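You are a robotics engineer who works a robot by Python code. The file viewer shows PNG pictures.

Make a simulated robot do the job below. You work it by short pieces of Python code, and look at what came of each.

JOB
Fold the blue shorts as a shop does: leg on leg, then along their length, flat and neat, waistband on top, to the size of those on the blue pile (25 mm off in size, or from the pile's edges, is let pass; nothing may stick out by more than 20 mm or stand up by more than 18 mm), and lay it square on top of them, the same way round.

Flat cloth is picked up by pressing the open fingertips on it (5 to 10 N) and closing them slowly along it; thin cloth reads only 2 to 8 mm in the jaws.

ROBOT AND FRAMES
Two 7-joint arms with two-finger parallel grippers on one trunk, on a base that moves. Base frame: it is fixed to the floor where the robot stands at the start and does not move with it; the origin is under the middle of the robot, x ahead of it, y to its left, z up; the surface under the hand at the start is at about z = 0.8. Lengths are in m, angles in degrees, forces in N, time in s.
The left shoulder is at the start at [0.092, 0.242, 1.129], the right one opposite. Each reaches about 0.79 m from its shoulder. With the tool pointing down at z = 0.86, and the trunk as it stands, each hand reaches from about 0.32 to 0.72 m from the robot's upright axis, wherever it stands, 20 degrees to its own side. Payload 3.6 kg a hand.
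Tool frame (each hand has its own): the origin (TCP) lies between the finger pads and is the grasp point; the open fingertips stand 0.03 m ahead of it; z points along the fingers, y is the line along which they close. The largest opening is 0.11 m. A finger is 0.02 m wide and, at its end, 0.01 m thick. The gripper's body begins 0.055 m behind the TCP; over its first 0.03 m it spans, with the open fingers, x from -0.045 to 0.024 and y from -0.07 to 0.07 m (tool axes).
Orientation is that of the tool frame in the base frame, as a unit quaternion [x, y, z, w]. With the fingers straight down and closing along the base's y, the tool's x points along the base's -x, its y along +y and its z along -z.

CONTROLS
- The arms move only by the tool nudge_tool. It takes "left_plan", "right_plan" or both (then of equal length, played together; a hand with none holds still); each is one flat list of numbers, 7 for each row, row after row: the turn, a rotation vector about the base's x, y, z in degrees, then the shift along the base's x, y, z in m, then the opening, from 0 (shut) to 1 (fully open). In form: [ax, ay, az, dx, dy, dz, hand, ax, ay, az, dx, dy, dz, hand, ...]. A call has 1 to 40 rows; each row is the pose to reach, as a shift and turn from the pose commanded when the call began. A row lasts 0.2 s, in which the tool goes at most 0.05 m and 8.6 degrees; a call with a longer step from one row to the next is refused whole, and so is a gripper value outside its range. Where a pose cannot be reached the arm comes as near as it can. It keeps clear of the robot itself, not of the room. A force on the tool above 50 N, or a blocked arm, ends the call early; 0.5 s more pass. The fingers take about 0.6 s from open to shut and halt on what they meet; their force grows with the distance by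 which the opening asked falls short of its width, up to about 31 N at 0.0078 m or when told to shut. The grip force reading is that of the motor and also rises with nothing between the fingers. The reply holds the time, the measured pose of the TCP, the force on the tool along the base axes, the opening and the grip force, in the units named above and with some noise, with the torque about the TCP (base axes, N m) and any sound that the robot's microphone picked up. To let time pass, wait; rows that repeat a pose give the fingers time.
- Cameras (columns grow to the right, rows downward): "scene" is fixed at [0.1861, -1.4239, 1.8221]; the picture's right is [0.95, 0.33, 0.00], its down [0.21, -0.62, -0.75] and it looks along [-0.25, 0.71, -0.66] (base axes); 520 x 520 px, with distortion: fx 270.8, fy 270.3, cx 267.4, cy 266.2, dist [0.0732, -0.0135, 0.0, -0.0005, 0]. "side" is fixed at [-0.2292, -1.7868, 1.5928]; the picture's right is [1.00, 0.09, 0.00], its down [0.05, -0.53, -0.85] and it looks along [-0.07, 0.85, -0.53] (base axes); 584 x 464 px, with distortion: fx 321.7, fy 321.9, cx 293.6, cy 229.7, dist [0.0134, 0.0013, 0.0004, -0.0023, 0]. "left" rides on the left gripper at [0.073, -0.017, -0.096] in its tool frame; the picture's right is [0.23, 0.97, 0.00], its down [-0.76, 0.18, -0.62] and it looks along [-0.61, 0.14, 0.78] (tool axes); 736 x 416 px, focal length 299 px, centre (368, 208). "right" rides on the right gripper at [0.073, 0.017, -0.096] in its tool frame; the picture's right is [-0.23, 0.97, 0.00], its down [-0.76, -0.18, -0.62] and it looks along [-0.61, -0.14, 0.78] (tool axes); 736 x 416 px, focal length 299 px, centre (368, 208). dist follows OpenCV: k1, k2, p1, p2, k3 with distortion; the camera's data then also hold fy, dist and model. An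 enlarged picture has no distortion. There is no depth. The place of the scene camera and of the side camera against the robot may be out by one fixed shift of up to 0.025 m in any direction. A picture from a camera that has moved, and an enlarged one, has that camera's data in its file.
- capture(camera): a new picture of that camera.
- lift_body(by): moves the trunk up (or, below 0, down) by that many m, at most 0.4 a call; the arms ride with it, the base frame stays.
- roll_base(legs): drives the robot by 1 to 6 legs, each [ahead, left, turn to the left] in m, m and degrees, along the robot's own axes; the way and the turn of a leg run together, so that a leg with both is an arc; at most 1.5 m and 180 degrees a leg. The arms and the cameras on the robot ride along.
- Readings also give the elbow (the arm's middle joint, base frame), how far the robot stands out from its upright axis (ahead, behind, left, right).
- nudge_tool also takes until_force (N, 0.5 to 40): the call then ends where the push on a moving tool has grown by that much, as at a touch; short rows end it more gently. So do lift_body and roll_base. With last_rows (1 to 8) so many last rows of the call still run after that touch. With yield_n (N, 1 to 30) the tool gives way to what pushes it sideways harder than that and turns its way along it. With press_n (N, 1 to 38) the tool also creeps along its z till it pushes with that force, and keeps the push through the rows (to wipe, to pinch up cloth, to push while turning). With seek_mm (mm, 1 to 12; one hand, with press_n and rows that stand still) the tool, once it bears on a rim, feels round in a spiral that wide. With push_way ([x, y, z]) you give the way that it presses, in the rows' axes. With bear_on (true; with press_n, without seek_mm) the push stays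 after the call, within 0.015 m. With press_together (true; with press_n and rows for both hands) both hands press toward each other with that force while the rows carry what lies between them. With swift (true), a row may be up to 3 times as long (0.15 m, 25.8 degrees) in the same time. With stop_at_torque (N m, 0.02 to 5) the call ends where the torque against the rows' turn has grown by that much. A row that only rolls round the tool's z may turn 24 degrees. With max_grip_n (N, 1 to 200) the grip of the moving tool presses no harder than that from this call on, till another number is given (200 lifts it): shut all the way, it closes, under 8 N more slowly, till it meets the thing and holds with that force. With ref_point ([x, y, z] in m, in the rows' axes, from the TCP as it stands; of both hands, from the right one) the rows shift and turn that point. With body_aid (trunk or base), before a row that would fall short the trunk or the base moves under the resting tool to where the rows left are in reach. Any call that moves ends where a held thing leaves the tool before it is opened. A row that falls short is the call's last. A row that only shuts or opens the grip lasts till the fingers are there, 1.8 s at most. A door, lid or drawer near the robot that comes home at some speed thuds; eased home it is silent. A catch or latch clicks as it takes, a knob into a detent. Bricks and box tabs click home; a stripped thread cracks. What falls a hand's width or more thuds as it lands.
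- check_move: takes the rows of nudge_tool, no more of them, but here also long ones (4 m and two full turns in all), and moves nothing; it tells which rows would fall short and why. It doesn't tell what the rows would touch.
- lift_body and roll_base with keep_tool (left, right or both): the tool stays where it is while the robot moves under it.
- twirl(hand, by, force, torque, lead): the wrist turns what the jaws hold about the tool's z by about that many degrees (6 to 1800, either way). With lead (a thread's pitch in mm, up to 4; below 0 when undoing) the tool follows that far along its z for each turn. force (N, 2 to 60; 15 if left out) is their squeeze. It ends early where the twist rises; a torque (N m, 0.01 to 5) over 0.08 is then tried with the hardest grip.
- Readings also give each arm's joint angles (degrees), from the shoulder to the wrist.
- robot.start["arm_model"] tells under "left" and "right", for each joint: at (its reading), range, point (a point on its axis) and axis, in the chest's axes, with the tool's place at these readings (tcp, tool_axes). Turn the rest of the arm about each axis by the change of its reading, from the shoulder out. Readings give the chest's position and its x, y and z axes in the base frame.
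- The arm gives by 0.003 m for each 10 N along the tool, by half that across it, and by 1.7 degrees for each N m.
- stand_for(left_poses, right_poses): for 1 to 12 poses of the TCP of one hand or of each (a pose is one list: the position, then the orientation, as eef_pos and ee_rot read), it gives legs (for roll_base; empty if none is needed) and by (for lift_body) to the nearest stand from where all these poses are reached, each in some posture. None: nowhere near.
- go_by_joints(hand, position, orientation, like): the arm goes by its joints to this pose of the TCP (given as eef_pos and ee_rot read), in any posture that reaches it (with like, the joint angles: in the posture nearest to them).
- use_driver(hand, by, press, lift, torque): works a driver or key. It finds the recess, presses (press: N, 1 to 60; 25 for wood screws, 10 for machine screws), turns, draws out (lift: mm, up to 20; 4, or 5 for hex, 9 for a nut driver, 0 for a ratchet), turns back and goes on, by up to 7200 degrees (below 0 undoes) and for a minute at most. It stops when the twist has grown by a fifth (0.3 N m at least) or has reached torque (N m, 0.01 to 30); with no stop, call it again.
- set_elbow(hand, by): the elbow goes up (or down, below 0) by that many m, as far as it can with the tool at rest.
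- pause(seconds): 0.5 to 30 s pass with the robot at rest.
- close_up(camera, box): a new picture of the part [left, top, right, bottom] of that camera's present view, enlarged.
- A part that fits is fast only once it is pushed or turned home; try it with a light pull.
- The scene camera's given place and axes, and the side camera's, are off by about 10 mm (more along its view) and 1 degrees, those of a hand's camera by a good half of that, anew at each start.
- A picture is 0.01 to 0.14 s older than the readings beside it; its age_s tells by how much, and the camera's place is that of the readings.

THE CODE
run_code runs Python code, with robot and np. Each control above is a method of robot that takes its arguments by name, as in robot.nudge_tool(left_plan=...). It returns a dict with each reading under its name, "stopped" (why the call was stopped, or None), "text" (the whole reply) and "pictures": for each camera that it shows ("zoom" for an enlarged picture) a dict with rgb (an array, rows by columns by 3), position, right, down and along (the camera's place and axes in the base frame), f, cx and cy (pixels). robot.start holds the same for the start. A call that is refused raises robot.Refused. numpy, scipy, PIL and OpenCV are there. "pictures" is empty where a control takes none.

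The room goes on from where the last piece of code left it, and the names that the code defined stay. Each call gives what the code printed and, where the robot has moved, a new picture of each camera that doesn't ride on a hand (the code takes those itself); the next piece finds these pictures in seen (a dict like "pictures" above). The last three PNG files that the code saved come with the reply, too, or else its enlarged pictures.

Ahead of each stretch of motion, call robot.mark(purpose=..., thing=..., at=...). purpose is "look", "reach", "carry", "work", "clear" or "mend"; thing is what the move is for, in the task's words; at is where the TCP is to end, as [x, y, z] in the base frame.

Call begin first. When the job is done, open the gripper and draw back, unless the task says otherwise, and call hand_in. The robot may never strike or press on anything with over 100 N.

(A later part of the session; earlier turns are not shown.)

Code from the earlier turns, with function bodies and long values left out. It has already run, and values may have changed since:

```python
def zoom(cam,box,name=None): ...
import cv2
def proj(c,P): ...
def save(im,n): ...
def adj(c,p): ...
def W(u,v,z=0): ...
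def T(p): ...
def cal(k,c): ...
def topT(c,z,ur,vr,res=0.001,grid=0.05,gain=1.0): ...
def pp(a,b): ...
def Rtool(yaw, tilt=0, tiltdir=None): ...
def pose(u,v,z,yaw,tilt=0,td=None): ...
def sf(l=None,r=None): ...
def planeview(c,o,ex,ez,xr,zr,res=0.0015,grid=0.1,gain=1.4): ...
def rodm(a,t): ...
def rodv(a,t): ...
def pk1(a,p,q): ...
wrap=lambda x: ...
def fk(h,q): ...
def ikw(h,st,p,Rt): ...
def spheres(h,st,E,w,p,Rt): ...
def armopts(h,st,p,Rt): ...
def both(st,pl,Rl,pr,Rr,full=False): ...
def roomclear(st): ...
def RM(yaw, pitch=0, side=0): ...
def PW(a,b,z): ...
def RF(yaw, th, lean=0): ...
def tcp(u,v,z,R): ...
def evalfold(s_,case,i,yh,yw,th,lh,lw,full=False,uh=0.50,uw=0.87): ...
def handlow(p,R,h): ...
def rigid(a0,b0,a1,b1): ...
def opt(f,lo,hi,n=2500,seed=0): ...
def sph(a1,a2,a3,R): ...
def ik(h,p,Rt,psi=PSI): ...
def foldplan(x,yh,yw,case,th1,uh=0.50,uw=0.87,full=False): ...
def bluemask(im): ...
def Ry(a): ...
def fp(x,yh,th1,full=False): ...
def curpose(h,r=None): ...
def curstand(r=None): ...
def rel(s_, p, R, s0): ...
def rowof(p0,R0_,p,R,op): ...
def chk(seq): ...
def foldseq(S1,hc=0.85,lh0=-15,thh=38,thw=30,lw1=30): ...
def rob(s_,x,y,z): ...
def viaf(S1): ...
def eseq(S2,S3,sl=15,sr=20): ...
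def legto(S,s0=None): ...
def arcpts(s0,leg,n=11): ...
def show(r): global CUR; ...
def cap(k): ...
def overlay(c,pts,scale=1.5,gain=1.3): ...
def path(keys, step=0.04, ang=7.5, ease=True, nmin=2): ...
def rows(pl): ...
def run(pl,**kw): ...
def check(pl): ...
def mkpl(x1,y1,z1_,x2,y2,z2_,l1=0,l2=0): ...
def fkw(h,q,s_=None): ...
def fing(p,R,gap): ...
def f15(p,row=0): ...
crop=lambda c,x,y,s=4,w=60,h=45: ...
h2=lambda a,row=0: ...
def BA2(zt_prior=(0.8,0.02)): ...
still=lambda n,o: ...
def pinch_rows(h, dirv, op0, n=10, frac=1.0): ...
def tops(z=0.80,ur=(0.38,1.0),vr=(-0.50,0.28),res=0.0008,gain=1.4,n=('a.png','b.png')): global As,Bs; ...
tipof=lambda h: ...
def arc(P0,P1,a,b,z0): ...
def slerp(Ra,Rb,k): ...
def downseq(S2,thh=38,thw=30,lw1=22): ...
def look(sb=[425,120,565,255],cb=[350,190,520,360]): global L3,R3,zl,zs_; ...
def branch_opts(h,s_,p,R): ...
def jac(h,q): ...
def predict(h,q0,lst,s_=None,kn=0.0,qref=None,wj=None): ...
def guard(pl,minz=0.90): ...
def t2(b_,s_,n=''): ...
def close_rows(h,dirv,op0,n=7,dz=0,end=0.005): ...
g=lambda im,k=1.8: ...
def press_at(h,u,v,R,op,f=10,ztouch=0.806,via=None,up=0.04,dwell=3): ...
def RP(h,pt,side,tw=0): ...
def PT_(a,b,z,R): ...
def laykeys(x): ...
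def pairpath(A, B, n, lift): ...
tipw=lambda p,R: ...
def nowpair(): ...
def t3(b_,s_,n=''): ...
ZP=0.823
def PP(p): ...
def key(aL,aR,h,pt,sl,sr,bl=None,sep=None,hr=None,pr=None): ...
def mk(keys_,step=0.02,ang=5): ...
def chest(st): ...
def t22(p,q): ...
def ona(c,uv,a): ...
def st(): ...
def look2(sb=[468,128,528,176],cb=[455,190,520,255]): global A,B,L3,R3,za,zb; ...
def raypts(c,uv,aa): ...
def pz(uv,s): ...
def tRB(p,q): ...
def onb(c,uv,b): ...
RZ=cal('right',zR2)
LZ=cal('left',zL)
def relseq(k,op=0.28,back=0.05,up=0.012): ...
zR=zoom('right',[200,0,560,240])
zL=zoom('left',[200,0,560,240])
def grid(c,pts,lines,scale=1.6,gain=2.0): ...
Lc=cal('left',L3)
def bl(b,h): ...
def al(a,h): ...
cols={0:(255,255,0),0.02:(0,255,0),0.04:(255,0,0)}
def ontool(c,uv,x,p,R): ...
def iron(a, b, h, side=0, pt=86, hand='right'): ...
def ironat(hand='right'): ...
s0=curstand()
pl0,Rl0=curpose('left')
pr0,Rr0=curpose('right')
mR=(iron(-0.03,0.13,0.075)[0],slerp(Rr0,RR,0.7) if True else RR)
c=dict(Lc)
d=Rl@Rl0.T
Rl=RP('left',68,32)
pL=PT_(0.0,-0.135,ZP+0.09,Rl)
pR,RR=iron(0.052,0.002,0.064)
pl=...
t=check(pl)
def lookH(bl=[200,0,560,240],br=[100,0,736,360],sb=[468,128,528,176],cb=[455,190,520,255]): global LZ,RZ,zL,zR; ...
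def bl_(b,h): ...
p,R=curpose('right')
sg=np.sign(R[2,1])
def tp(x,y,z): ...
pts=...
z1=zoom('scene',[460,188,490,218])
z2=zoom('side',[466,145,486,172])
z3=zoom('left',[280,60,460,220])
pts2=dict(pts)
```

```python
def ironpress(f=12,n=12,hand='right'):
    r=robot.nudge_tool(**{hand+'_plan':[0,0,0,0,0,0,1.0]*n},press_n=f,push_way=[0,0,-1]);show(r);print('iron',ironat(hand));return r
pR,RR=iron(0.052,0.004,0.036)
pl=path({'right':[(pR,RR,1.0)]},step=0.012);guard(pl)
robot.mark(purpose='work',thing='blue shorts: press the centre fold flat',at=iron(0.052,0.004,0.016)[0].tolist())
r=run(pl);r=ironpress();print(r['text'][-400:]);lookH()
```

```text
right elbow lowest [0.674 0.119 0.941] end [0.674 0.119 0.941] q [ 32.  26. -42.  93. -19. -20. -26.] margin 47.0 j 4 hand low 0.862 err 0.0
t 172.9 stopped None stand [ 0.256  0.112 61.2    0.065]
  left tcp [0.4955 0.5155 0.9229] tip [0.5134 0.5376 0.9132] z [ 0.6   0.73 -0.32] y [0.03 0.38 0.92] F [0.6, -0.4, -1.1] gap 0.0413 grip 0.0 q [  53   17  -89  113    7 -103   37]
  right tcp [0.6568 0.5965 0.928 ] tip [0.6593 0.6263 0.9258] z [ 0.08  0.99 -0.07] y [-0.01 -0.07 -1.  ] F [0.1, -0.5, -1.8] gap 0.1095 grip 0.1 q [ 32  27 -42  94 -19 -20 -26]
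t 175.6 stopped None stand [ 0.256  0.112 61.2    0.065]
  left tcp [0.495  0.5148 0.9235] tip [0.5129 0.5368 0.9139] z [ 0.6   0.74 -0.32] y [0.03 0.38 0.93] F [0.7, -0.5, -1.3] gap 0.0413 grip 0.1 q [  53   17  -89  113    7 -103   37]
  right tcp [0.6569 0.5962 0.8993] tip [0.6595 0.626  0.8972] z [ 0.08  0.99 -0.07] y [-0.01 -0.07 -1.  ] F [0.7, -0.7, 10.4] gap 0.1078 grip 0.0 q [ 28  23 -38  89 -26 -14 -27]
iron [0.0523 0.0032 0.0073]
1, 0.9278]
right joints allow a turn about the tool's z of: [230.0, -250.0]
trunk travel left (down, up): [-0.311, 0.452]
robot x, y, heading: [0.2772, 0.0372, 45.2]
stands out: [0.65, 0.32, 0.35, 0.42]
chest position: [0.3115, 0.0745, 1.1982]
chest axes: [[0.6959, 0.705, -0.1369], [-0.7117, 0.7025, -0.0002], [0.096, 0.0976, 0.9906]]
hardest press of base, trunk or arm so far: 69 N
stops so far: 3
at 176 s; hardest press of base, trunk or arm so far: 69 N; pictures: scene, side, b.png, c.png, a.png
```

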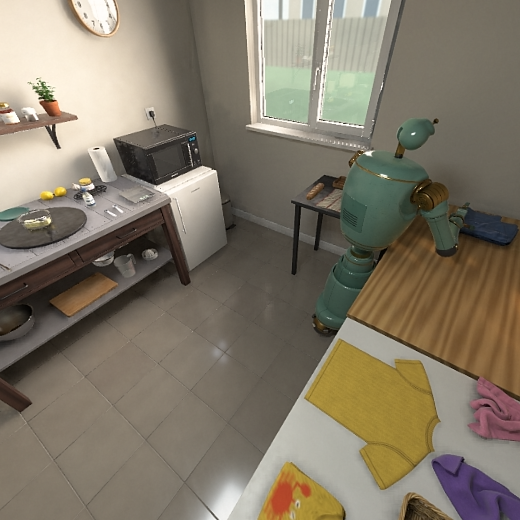

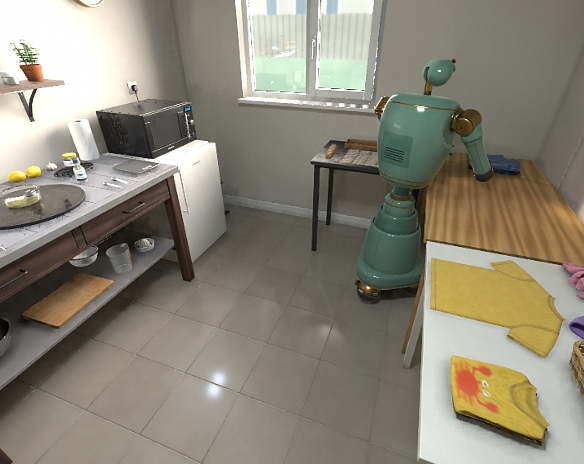

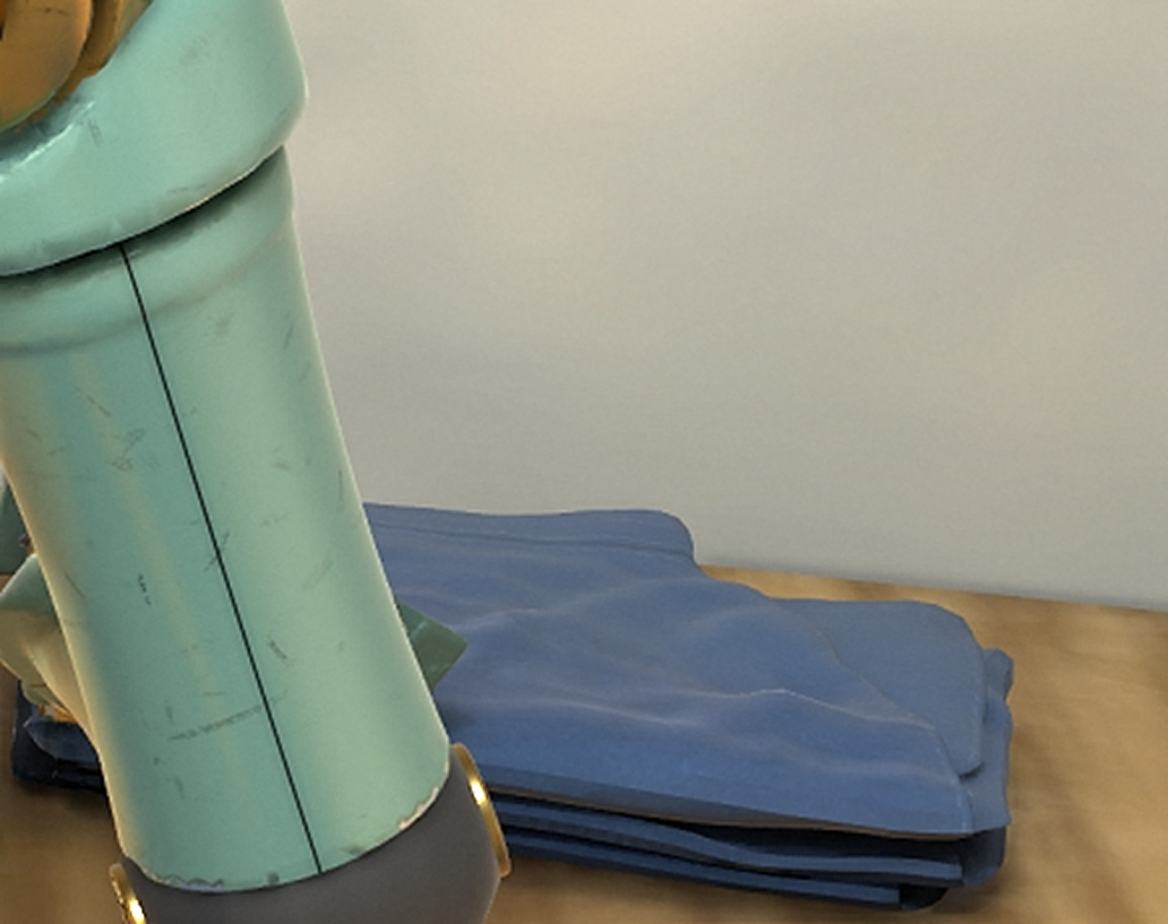

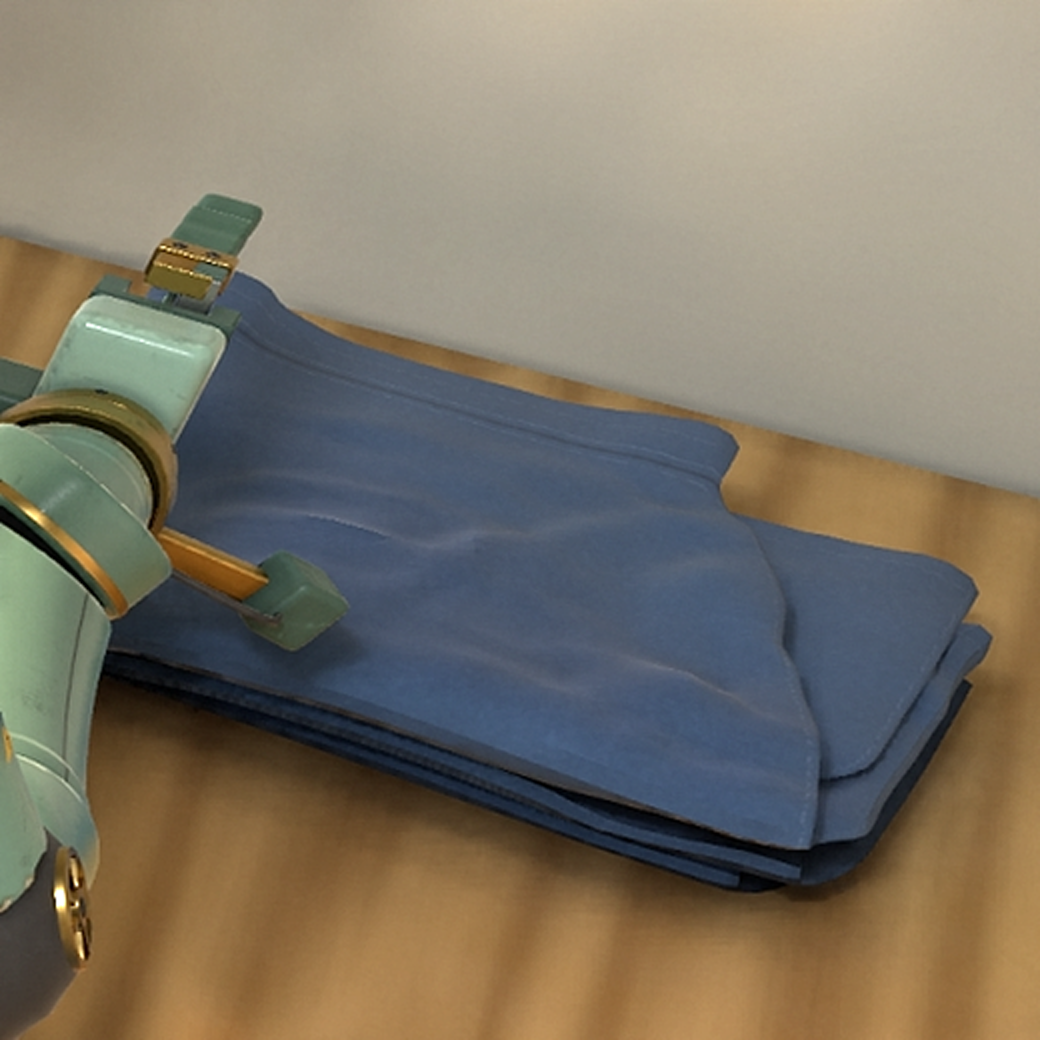

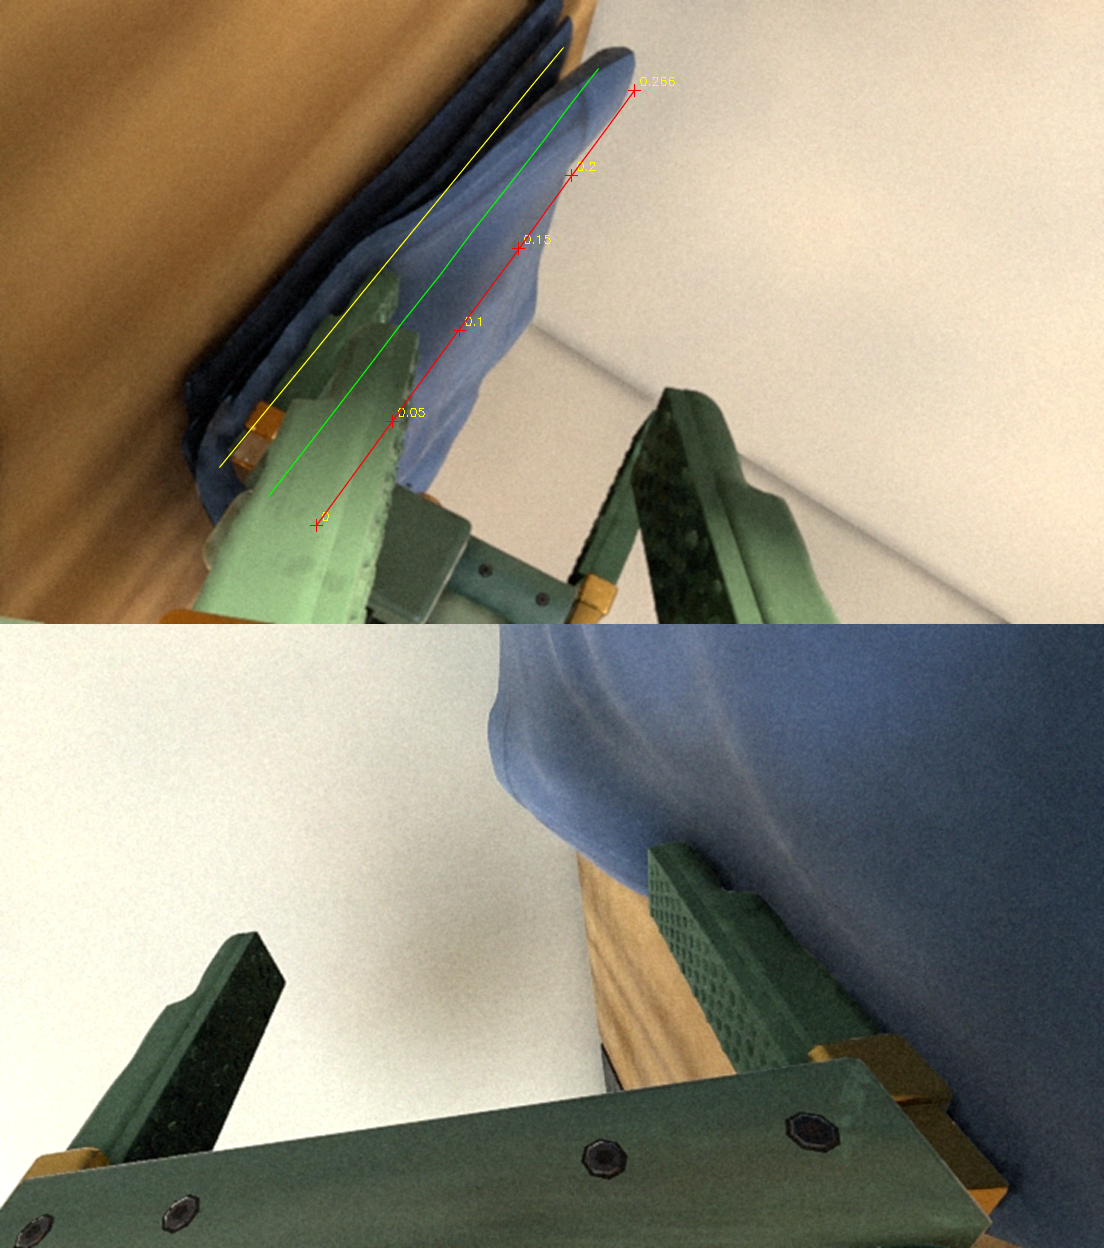

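```python
r=robot.pause(seconds=2);show(r)
pl=path({'right':[(*iron(0.054,0.004,0.04),1.0),(*iron(0.09,0.004,0.06),1.0),(*iron(0.14,0.004,0.056),1.0)]},step=0.02);guard(pl)
robot.mark(purpose='work',thing='blue shorts: press the centre fold flat',at=pl['right'][-1][0].tolist())
r=run(pl);print(ironat());lookH()
```

```text
t 177.6 stopped None stand [ 0.256  0.112 61.2    0.065]
  left tcp [0.4951 0.5148 0.9236] tip [0.513  0.5369 0.914 ] z [ 0.6   0.74 -0.32] y [0.03 0.38 0.93] F [0.7, -0.5, -1.2] gap 0.0413 grip 0.0 q [  53   17  -89  113    7 -103   37]
  right tcp [0.6569 0.5962 0.8993] tip [0.6595 0.626  0.8971] z [ 0.08  0.99 -0.07] y [-0.01 -0.07 -1.  ] F [0.8, -0.3, 10.0] gap 0.1078 grip 0.1 q [ 29  23 -38  89 -26 -14 -27]
   right elbow lowest [0.663 0.119 0.934] end [0.661 0.206 0.97 ] q [ 47.  16. -46.  73. -18. -15. -27.] margin 39.0 j 2 hand low 0.846 err 0.0
t 179.7 stopped None stand [ 0.256  0.112 61.2    0.065]
  left tcp [0.4957 0.5155 0.9229] tip [0.5136 0.5376 0.9133] z [ 0.6   0.74 -0.32] y [0.03 0.38 0.93] F [0.7, -0.5, -1.1] gap 0.0413 grip 0.0 q [  53   17  -89  113    7 -103   37]
  right tcp [0.6642 0.6837 0.9431] tip [0.6667 0.7135 0.9411] z [ 0.08  0.99 -0.07] y [-0.   -0.07 -1.  ] F [0.3, -0.7, -2.1] gap 0.1095 grip 0.1 q [ 46  16 -45  73 -19 -14 -28]
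[0.1402 0.0041 0.0511]
at 180 s; hardest press of base, trunk or arm so far: 69 N; pictures: scene, side, b.png, c.png, a.png
```

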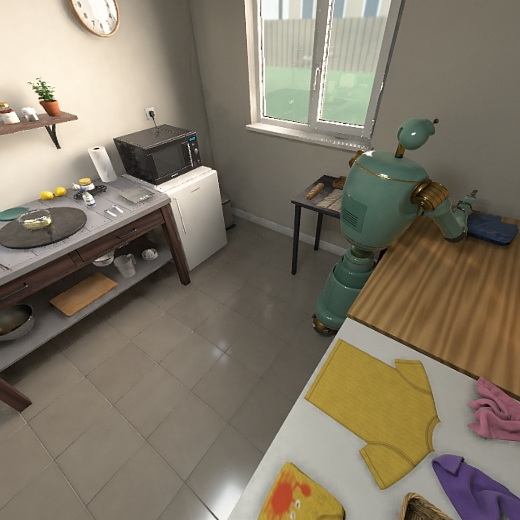

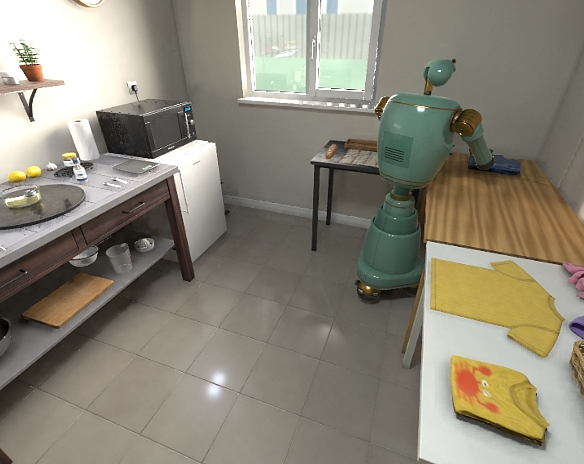

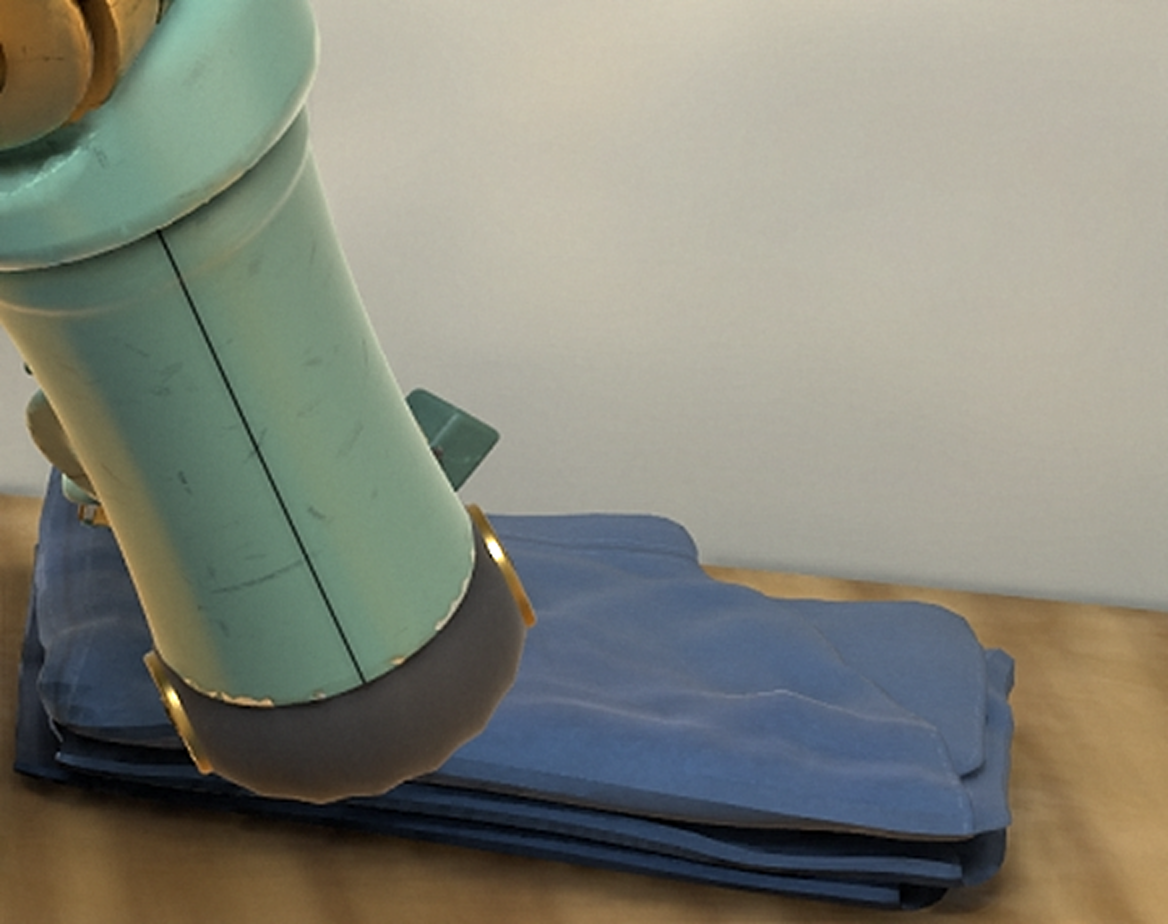

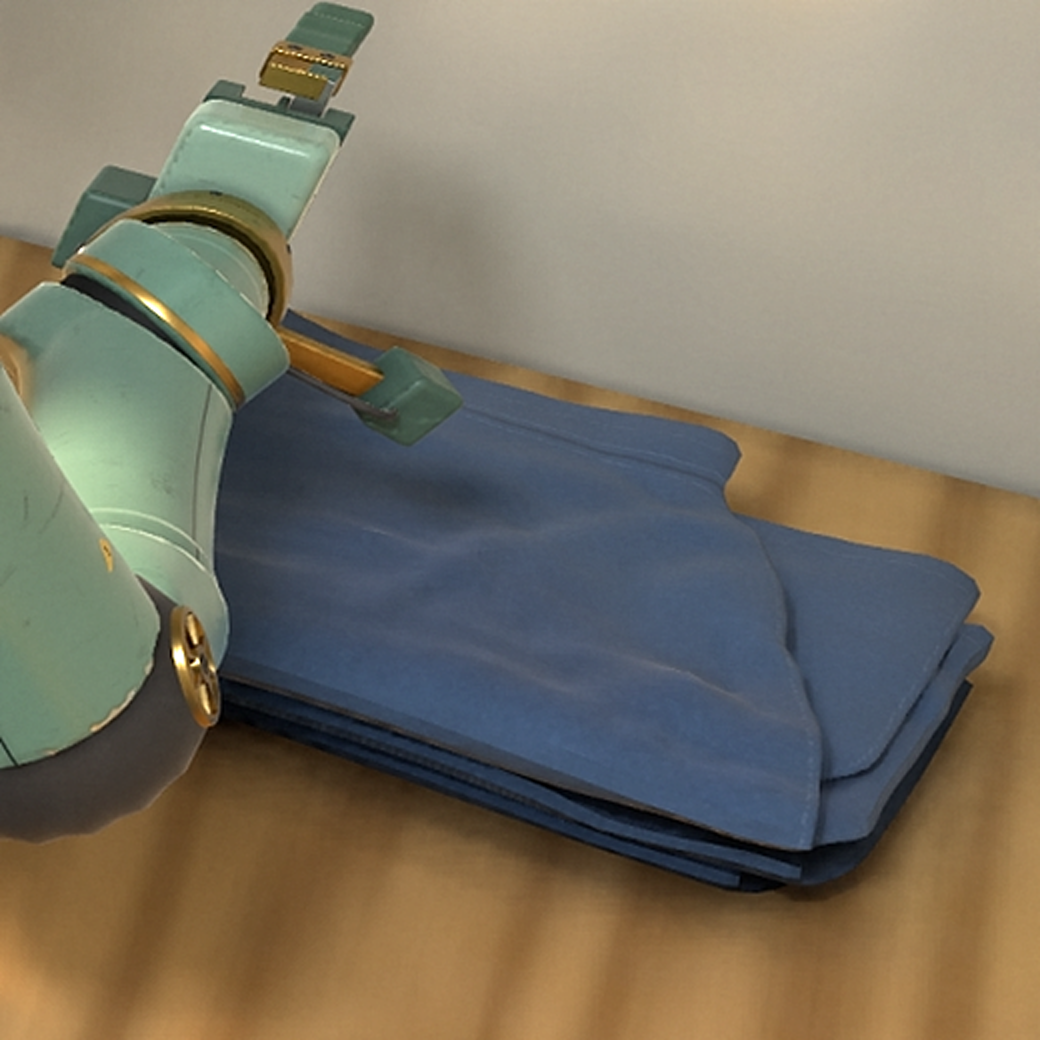

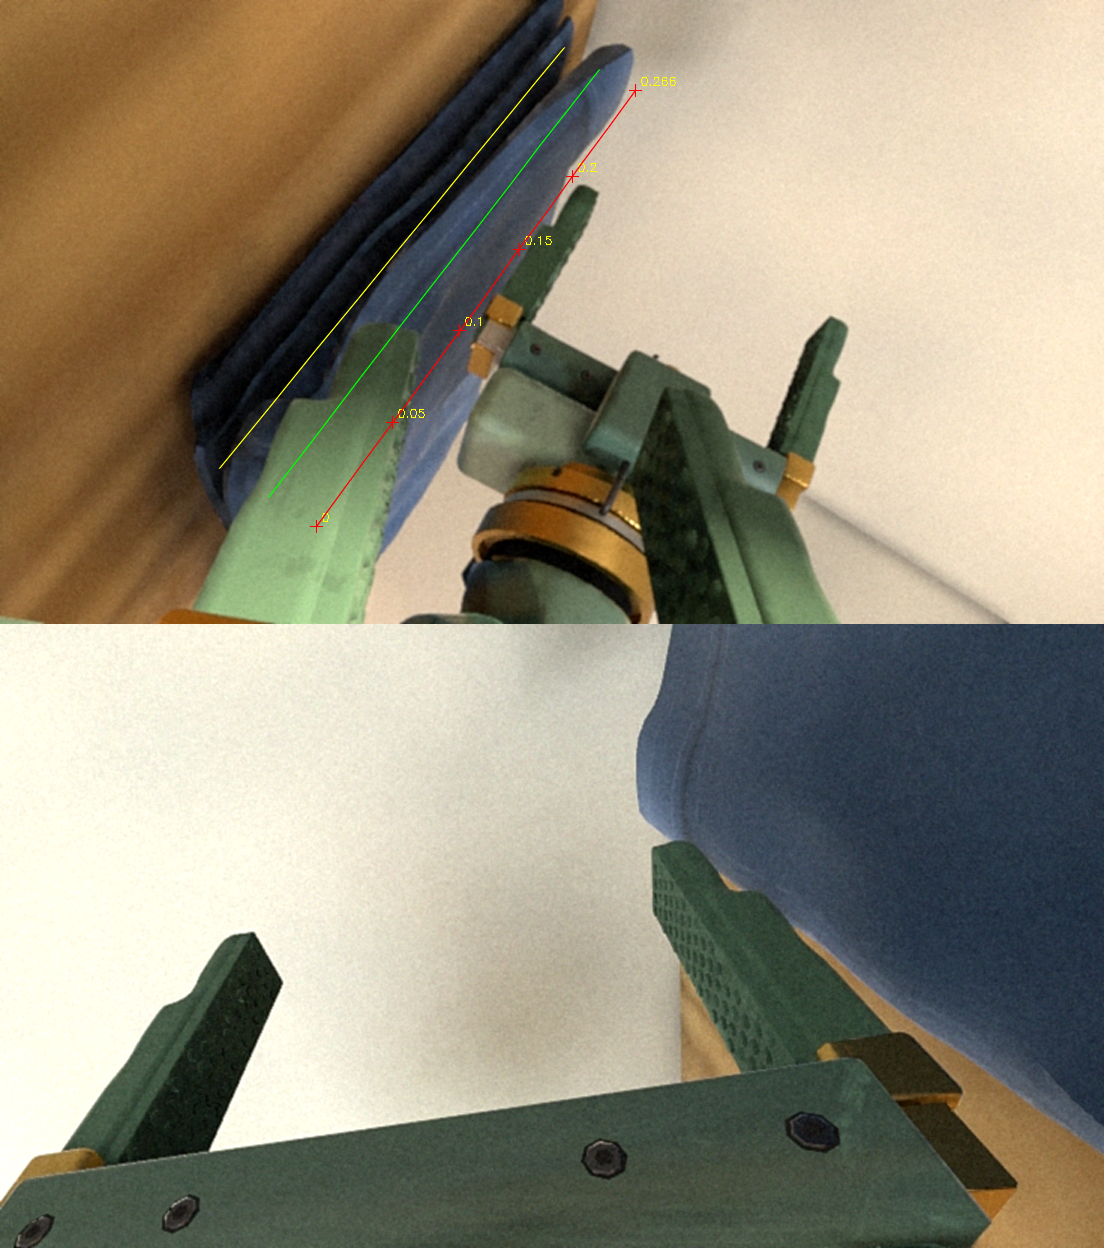

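```python
pl=path({'right':[(*iron(0.14,0.003,0.032),1.0)]},step=0.012)
robot.mark(purpose='work',thing='blue shorts: press the centre fold flat',at=iron(0.14,0.003,0.008)[0].tolist())
r=run(pl);r=ironpress(12,18);lookH()
for a,pt in((0.228,86),(0.22,86),(0.215,86),(0.225,82),(0.225,79)):
    pl=path({'right':[(*iron(0.142,0.003,0.04),1.0),(*iron(0.18,0.003,0.058),1.0),(*iron(a,0.003,0.05,5,pt),1.0),(*iron(a,0.003,0.003,5,pt),1.0)]},step=0.02);print(a,pt);check(pl)
```

```text
t 180.7 stopped None stand [ 0.256  0.112 61.2    0.065]
  left tcp [0.4957 0.5156 0.9229] tip [0.5136 0.5377 0.9133] z [ 0.6   0.74 -0.32] y [0.03 0.38 0.93] F [0.5, -0.3, -1.3] gap 0.0413 grip 0.2 q [  53   17  -89  113    7 -103   37]
  right tcp [0.6638 0.6835 0.924 ] tip [0.6666 0.7133 0.9217] z [ 0.09  0.99 -0.08] y [-0.01 -0.07 -1.  ] F [0.3, -0.4, -1.9] gap 0.1095 grip 0.0 q [ 44  14 -42  70 -23 -11 -28]
t 184.5 stopped None stand [ 0.256  0.112 61.2    0.065]
  left tcp [0.495  0.5147 0.9235] tip [0.5129 0.5367 0.9139] z [ 0.6   0.74 -0.32] y [0.03 0.38 0.93] F [0.6, -0.2, -1.2] gap 0.0413 grip 0.0 q [  53   17  -89  113    7 -103   37]
  right tcp [0.6635 0.6839 0.8984] tip [0.6662 0.7137 0.8964] z [ 0.09  0.99 -0.07] y [-0.01 -0.07 -1.  ] F [1.7, -1.1, 11.7] gap 0.1074 grip 0.1 q [ 41   9 -35  64 -31  -4 -32]
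iron [0.1405 0.0029 0.0064]
0.228 86
10 rows: right hand would fall short: row 9, 10 (row 9: the arm is stretched; short by 0.016 m and 0.0 degrees; the last pose is in reach with the trunk moved by -0.1 m; with body_aid the robot looks for a place from which the rows are in reach)
0.22 86
10 rows: right hand would fall short: row 10 (row 10: the arm is stretched; short by 0.013 m and 0.0 degrees; the last pose is in reach with the trunk moved by -0.1 m; with body_aid the robot looks for a place from which the rows are in reach)
0.215 86
9 rows: every row is in reach
0.225 82
11 rows: right hand would fall short: row 10, 11 (row 10: the arm is stretched; short by 0.012 m and 0.0 degrees; the last pose is in reach with the trunk moved by -0.1 m; with body_aid the robot looks for a place from which the rows are in reach)
0.225 79
11 rows: right hand would fall short: row 10, 11 (row 10: the arm is stretched; short by 0.016 m and 0.0 degrees; the last pose is in reach with the trunk moved by -0.1 m; with body_aid the robot looks for a place from which the rows are in reach)
at 185 s; hardest press of base, trunk or arm so far: 69 N; pictures: scene, side, b.png, c.png, a.png
```

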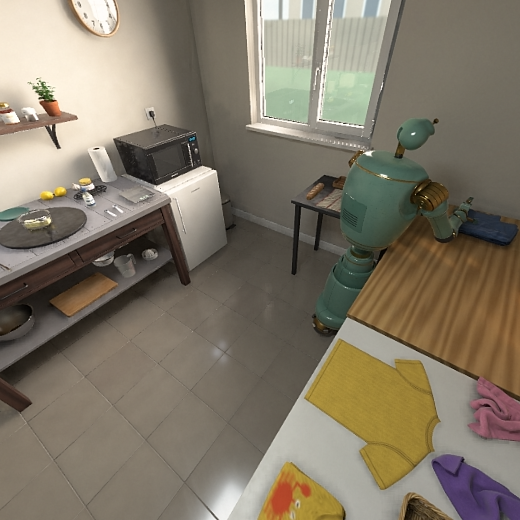

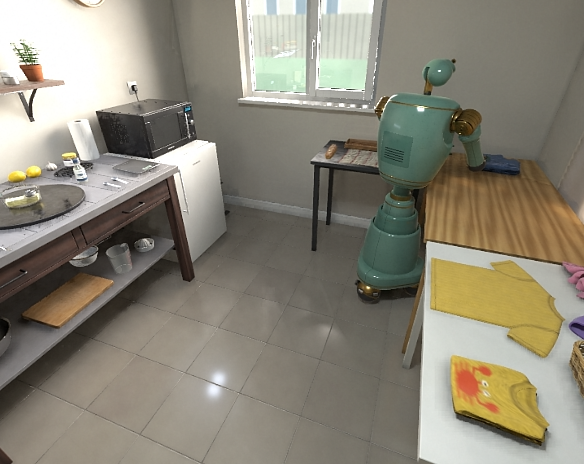

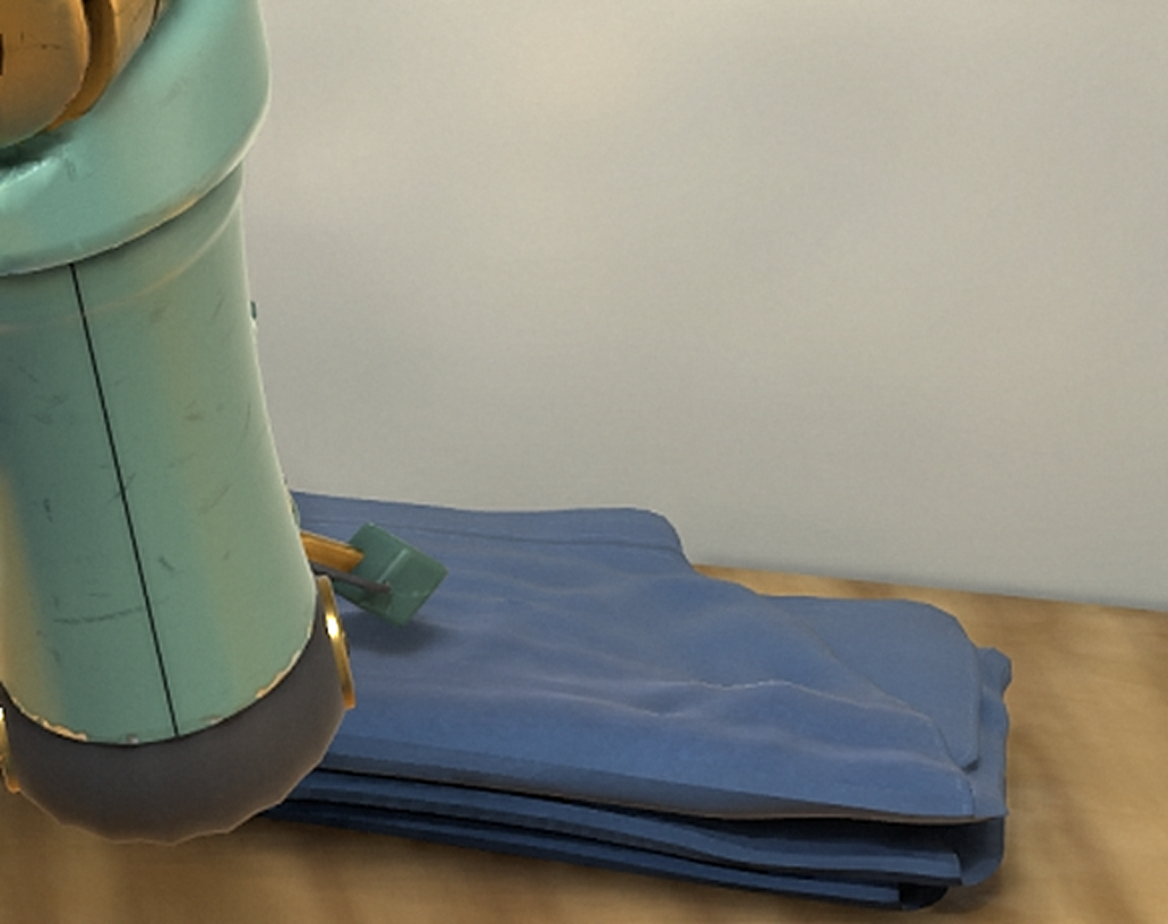

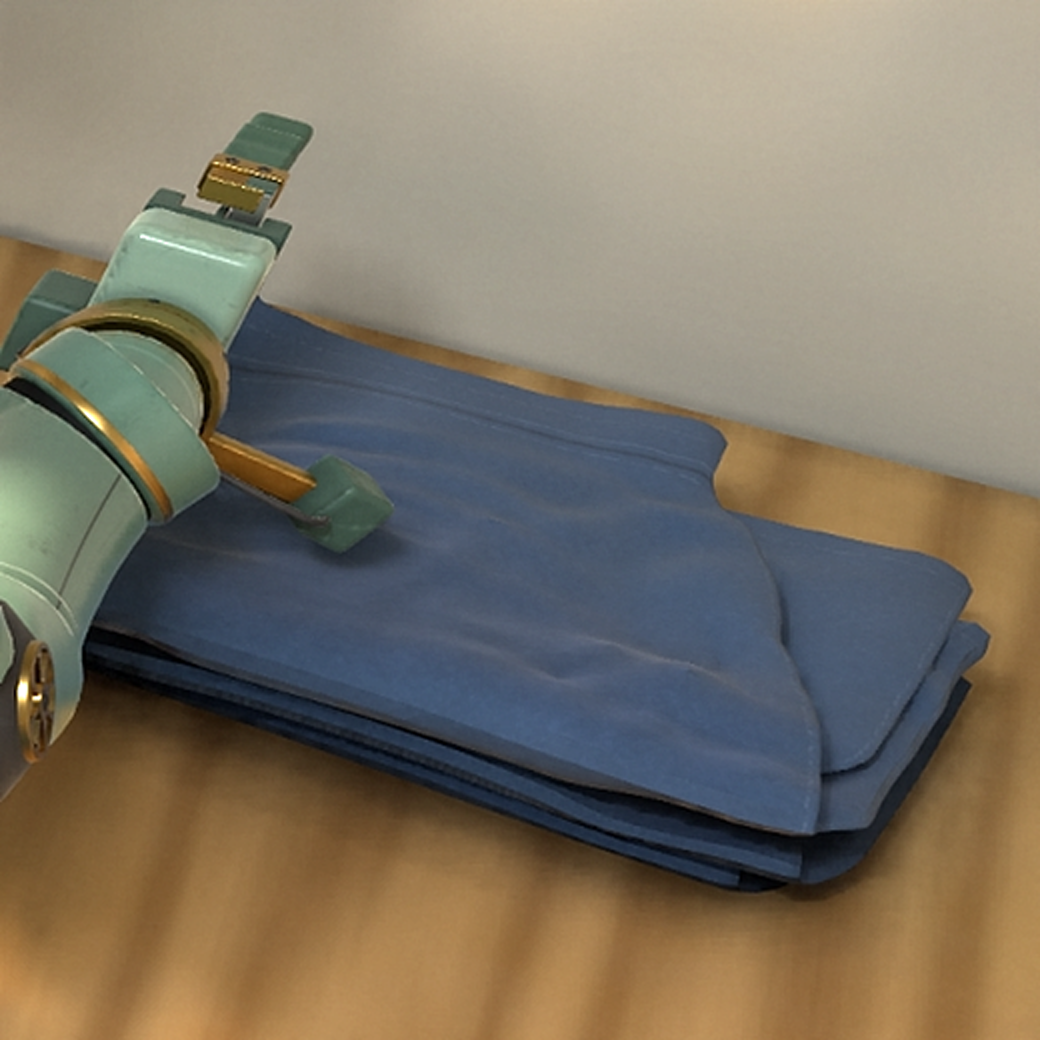

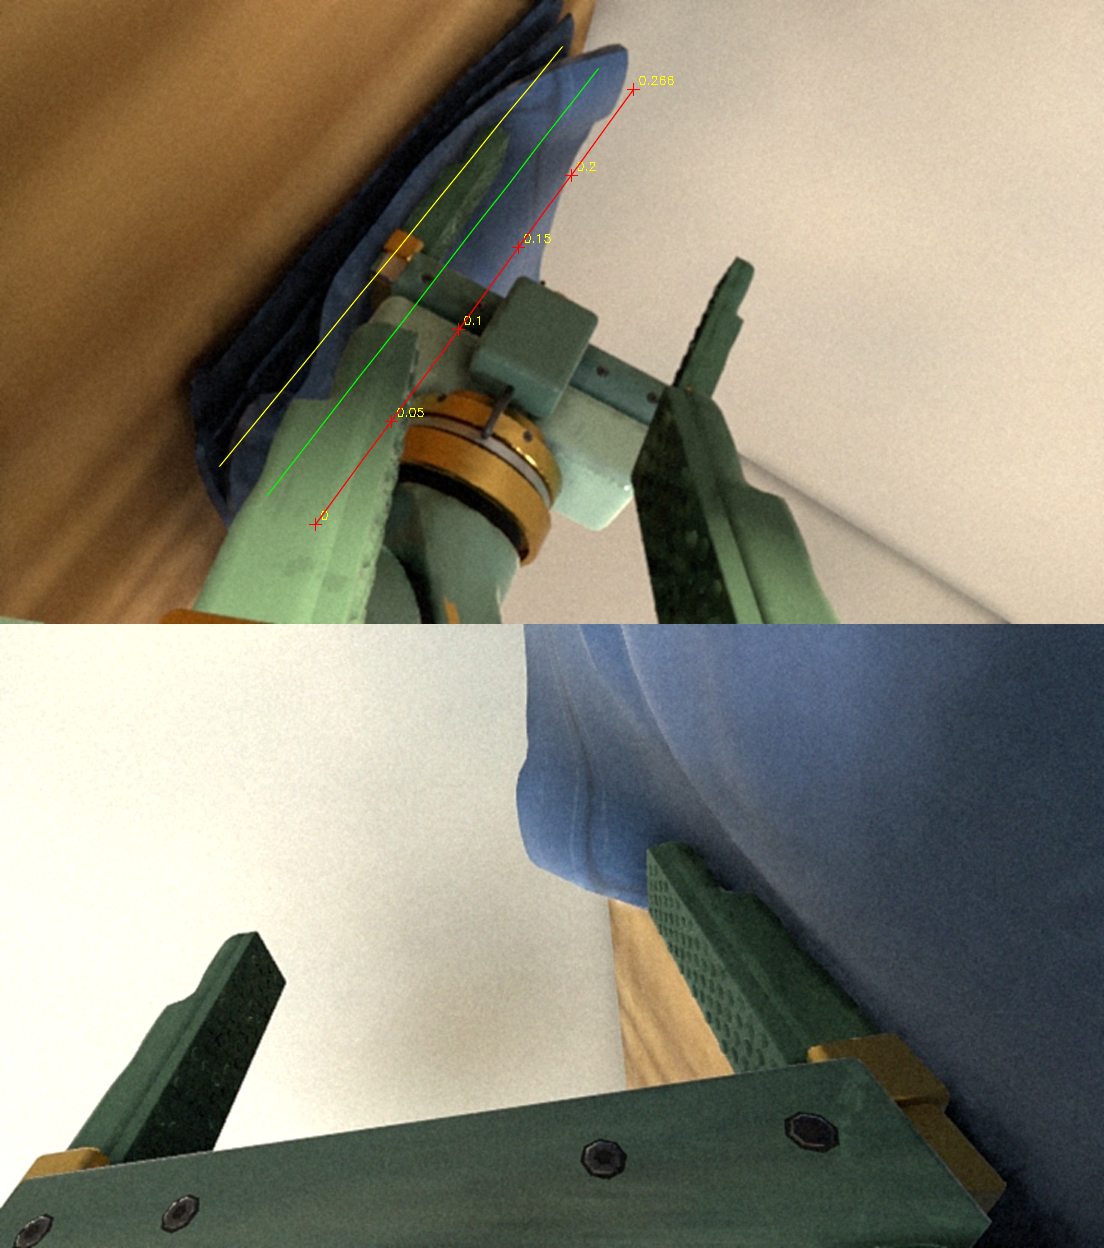

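```python
s0=curstand();pLc,RLc=curpose('left')
cands={'wb centre':iron(0.238,0.003,0.005,3),'wb outer':iron(0.238,0.175,0.005,22),'hem':iron(0.17,0.27,0.0,35),'fold1':iron(0.02,0.08,0.005,88),'fold2':iron(0.02,0.16,0.005,88),'fold3':iron(0.02,0.235,0.005,88),'fold3b':iron(0.03,0.235,0.005,60)}
for hd in(61.2,68,72,76,80,85):
    s=s0.copy();s[2]=hd
    print(hd,round(roomclear(s),3),'left',round(armopts('left',s,pLc,RLc)[1],3),{n:round(armopts('right',s,*c_)[1],3) for n,c_ in cands.items()})
    print('    left for fold',{n:round(armopts('left',s,*iron(0.02,b,0.005,sd,86,'left'))[1],3) for n,b,sd in(('f1',0.08,85),('f2',0.16,85))})
```

```text
61.2 0.006 left 0.066 {'wb centre': np.float64(-0.021), 'wb outer': np.float64(-0.061), 'hem': np.float64(-0.047), 'fold1': np.float64(0.021), 'fold2': np.float64(0.014), 'fold3': np.float64(-0.002), 'fold3b': np.float64(0.034)}
    left for fold {'f1': np.float64(-0.012), 'f2': np.float64(-0.073)}
68 0.006 left 0.066 {'wb centre': np.float64(0.005), 'wb outer': np.float64(-0.036), 'hem': np.float64(-0.023), 'fold1': np.float64(0.028), 'fold2': np.float64(0.028), 'fold3': np.float64(0.023), 'fold3b': np.float64(0.034)}
    left for fold {'f1': np.float64(-0.037), 'f2': np.float64(-0.098)}
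72 0.006 left 0.066 {'wb centre': np.float64(0.02), 'wb outer': np.float64(-0.021), 'hem': np.float64(-0.01), 'fold1': np.float64(0.028), 'fold2': np.float64(0.028), 'fold3': np.float64(0.028), 'fold3b': np.float64(0.034)}
    left for fold {'f1': np.float64(-0.051), 'f2': np.float64(-0.112)}
76 0.006 left 0.066 {'wb centre': np.float64(0.035), 'wb outer': np.float64(-0.007), 'hem': np.float64(0.003), 'fold1': np.float64(0.028), 'fold2': np.float64(0.028), 'fold3': np.float64(0.028), 'fold3b': np.float64(0.034)}
    left for fold {'f1': np.float64(-0.065), 'f2': np.float64(-0.125)}
80 0.006 left 0.057 {'wb centre': np.float64(0.04), 'wb outer': np.float64(0.006), 'hem': np.float64(0.014), 'fold1': np.float64(0.028), 'fold2': np.float64(0.028), 'fold3': np.float64(0.028), 'fold3b': np.float64(0.034)}
    left for fold {'f1': np.float64(-0.079), 'f2': np.float64(-0.139)}
85 0.006 left 0.046 {'wb centre': np.float64(0.04), 'wb outer': np.float64(0.021), 'hem': np.float64(0.027), 'fold1': np.float64(0.028), 'fold2': np.float64(0.028), 'fold3': np.float64(0.028), 'fold3b': np.float64(0.034)}
    left for fold {'f1': np.float64(-0.095), 'f2': np.float64(-0.155)}
at 185 s; hardest press of base, trunk or arm so far: 69 N; pictures: none, as the robot has not moved
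```

```python
pl=path({'right':[(*iron(0.141,0.003,0.04),1.0),(*iron(0.15,0.003,0.066),1.0)]},step=0.02)
robot.mark(purpose='reach',thing='blue shorts: waistband end of the centre fold',at=iron(0.238,0.003,0.055)[0].tolist())
r=run(pl)
r=robot.roll_base(legs=[[0,0,19.5]],keep_tool='both');show(r);st();print(ironat())
if not r['stopped']:
    pl=path({'right':[(*iron(0.238,0.003,0.055,2),1.0)]},step=0.025)
    if 'every' in check(pl):
        guard(pl);r=run(pl);print(ironat())
lookH()
```

```text
t 185.9 stopped None stand [ 0.256  0.112 61.2    0.065]
  left tcp [0.4953 0.5155 0.9229] tip [0.5132 0.5375 0.9132] z [ 0.6   0.73 -0.32] y [0.03 0.38 0.92] F [0.4, -0.6, -1.6] gap 0.0413 grip 0.0 q [  53   17  -89  113    7 -103   37]
  right tcp [0.6647 0.6934 0.9516] tip [0.6674 0.7232 0.9494] z [ 0.09  0.99 -0.07] y [-0.01 -0.07 -1.  ] F [0.3, -0.5, -2.3] gap 0.1095 grip 0.1 q [ 48  16 -46  71 -17 -16 -27]
t 189.4 stopped None stand [ 0.254  0.116 80.9    0.066]
  left tcp [0.4965 0.5151 0.9227] tip [0.5144 0.5372 0.9131] z [ 0.6   0.74 -0.32] y [0.03 0.37 0.93] F [0.6, -0.4, -1.3] gap 0.0413 grip 0.1 q [ 59  -2 -96  97   6 -86  30]
  right tcp [0.6671 0.6922 0.9516] tip [0.6697 0.722  0.9494] z [ 0.09  0.99 -0.07] y [-0.01 -0.07 -1.  ] F [0.2, -0.8, -2.1] gap 0.1095 grip 0.0 q [ 26  38 -26  94 -17 -24 -19]
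left [-0.0003 -0.134   0.0901] [0.2249, 0.4071, 0.9989]
right [0.1961 0.0064 0.1264] [0.7329, 0.0169, 0.9622]
[0.1485 0.0055 0.0597]
5 rows: every row is in reach
   right elbow lowest [0.696 0.231 0.963] end [0.658 0.304 0.973] q [ 42.  27. -29.  70. -23. -16. -22.] margin 50.0 j 2 hand low 0.881 err 0.0
t 190.9 stopped None stand [ 0.254  0.116 80.9    0.066]
  left tcp [0.4963 0.5152 0.9227] tip [0.5143 0.5372 0.9132] z [ 0.6   0.74 -0.32] y [0.03 0.38 0.93] F [0.7, -0.3, -1.2] gap 0.0413 grip 0.1 q [ 59  -2 -96  97   6 -86  30]
  right tcp [0.6711 0.7811 0.947 ] tip [0.6746 0.8109 0.9449] z [ 0.12  0.99 -0.07] y [-0.01 -0.07 -1.  ] F [-0.1, -0.9, -1.7] gap 0.1095 grip 0.1 q [ 42  26 -29  69 -23 -15 -23]
[0.2378 0.0022 0.055 ]
at 191 s; hardest press of base, trunk or arm so far: 69 N; pictures: scene, side, b.png, c.png, a.png
```

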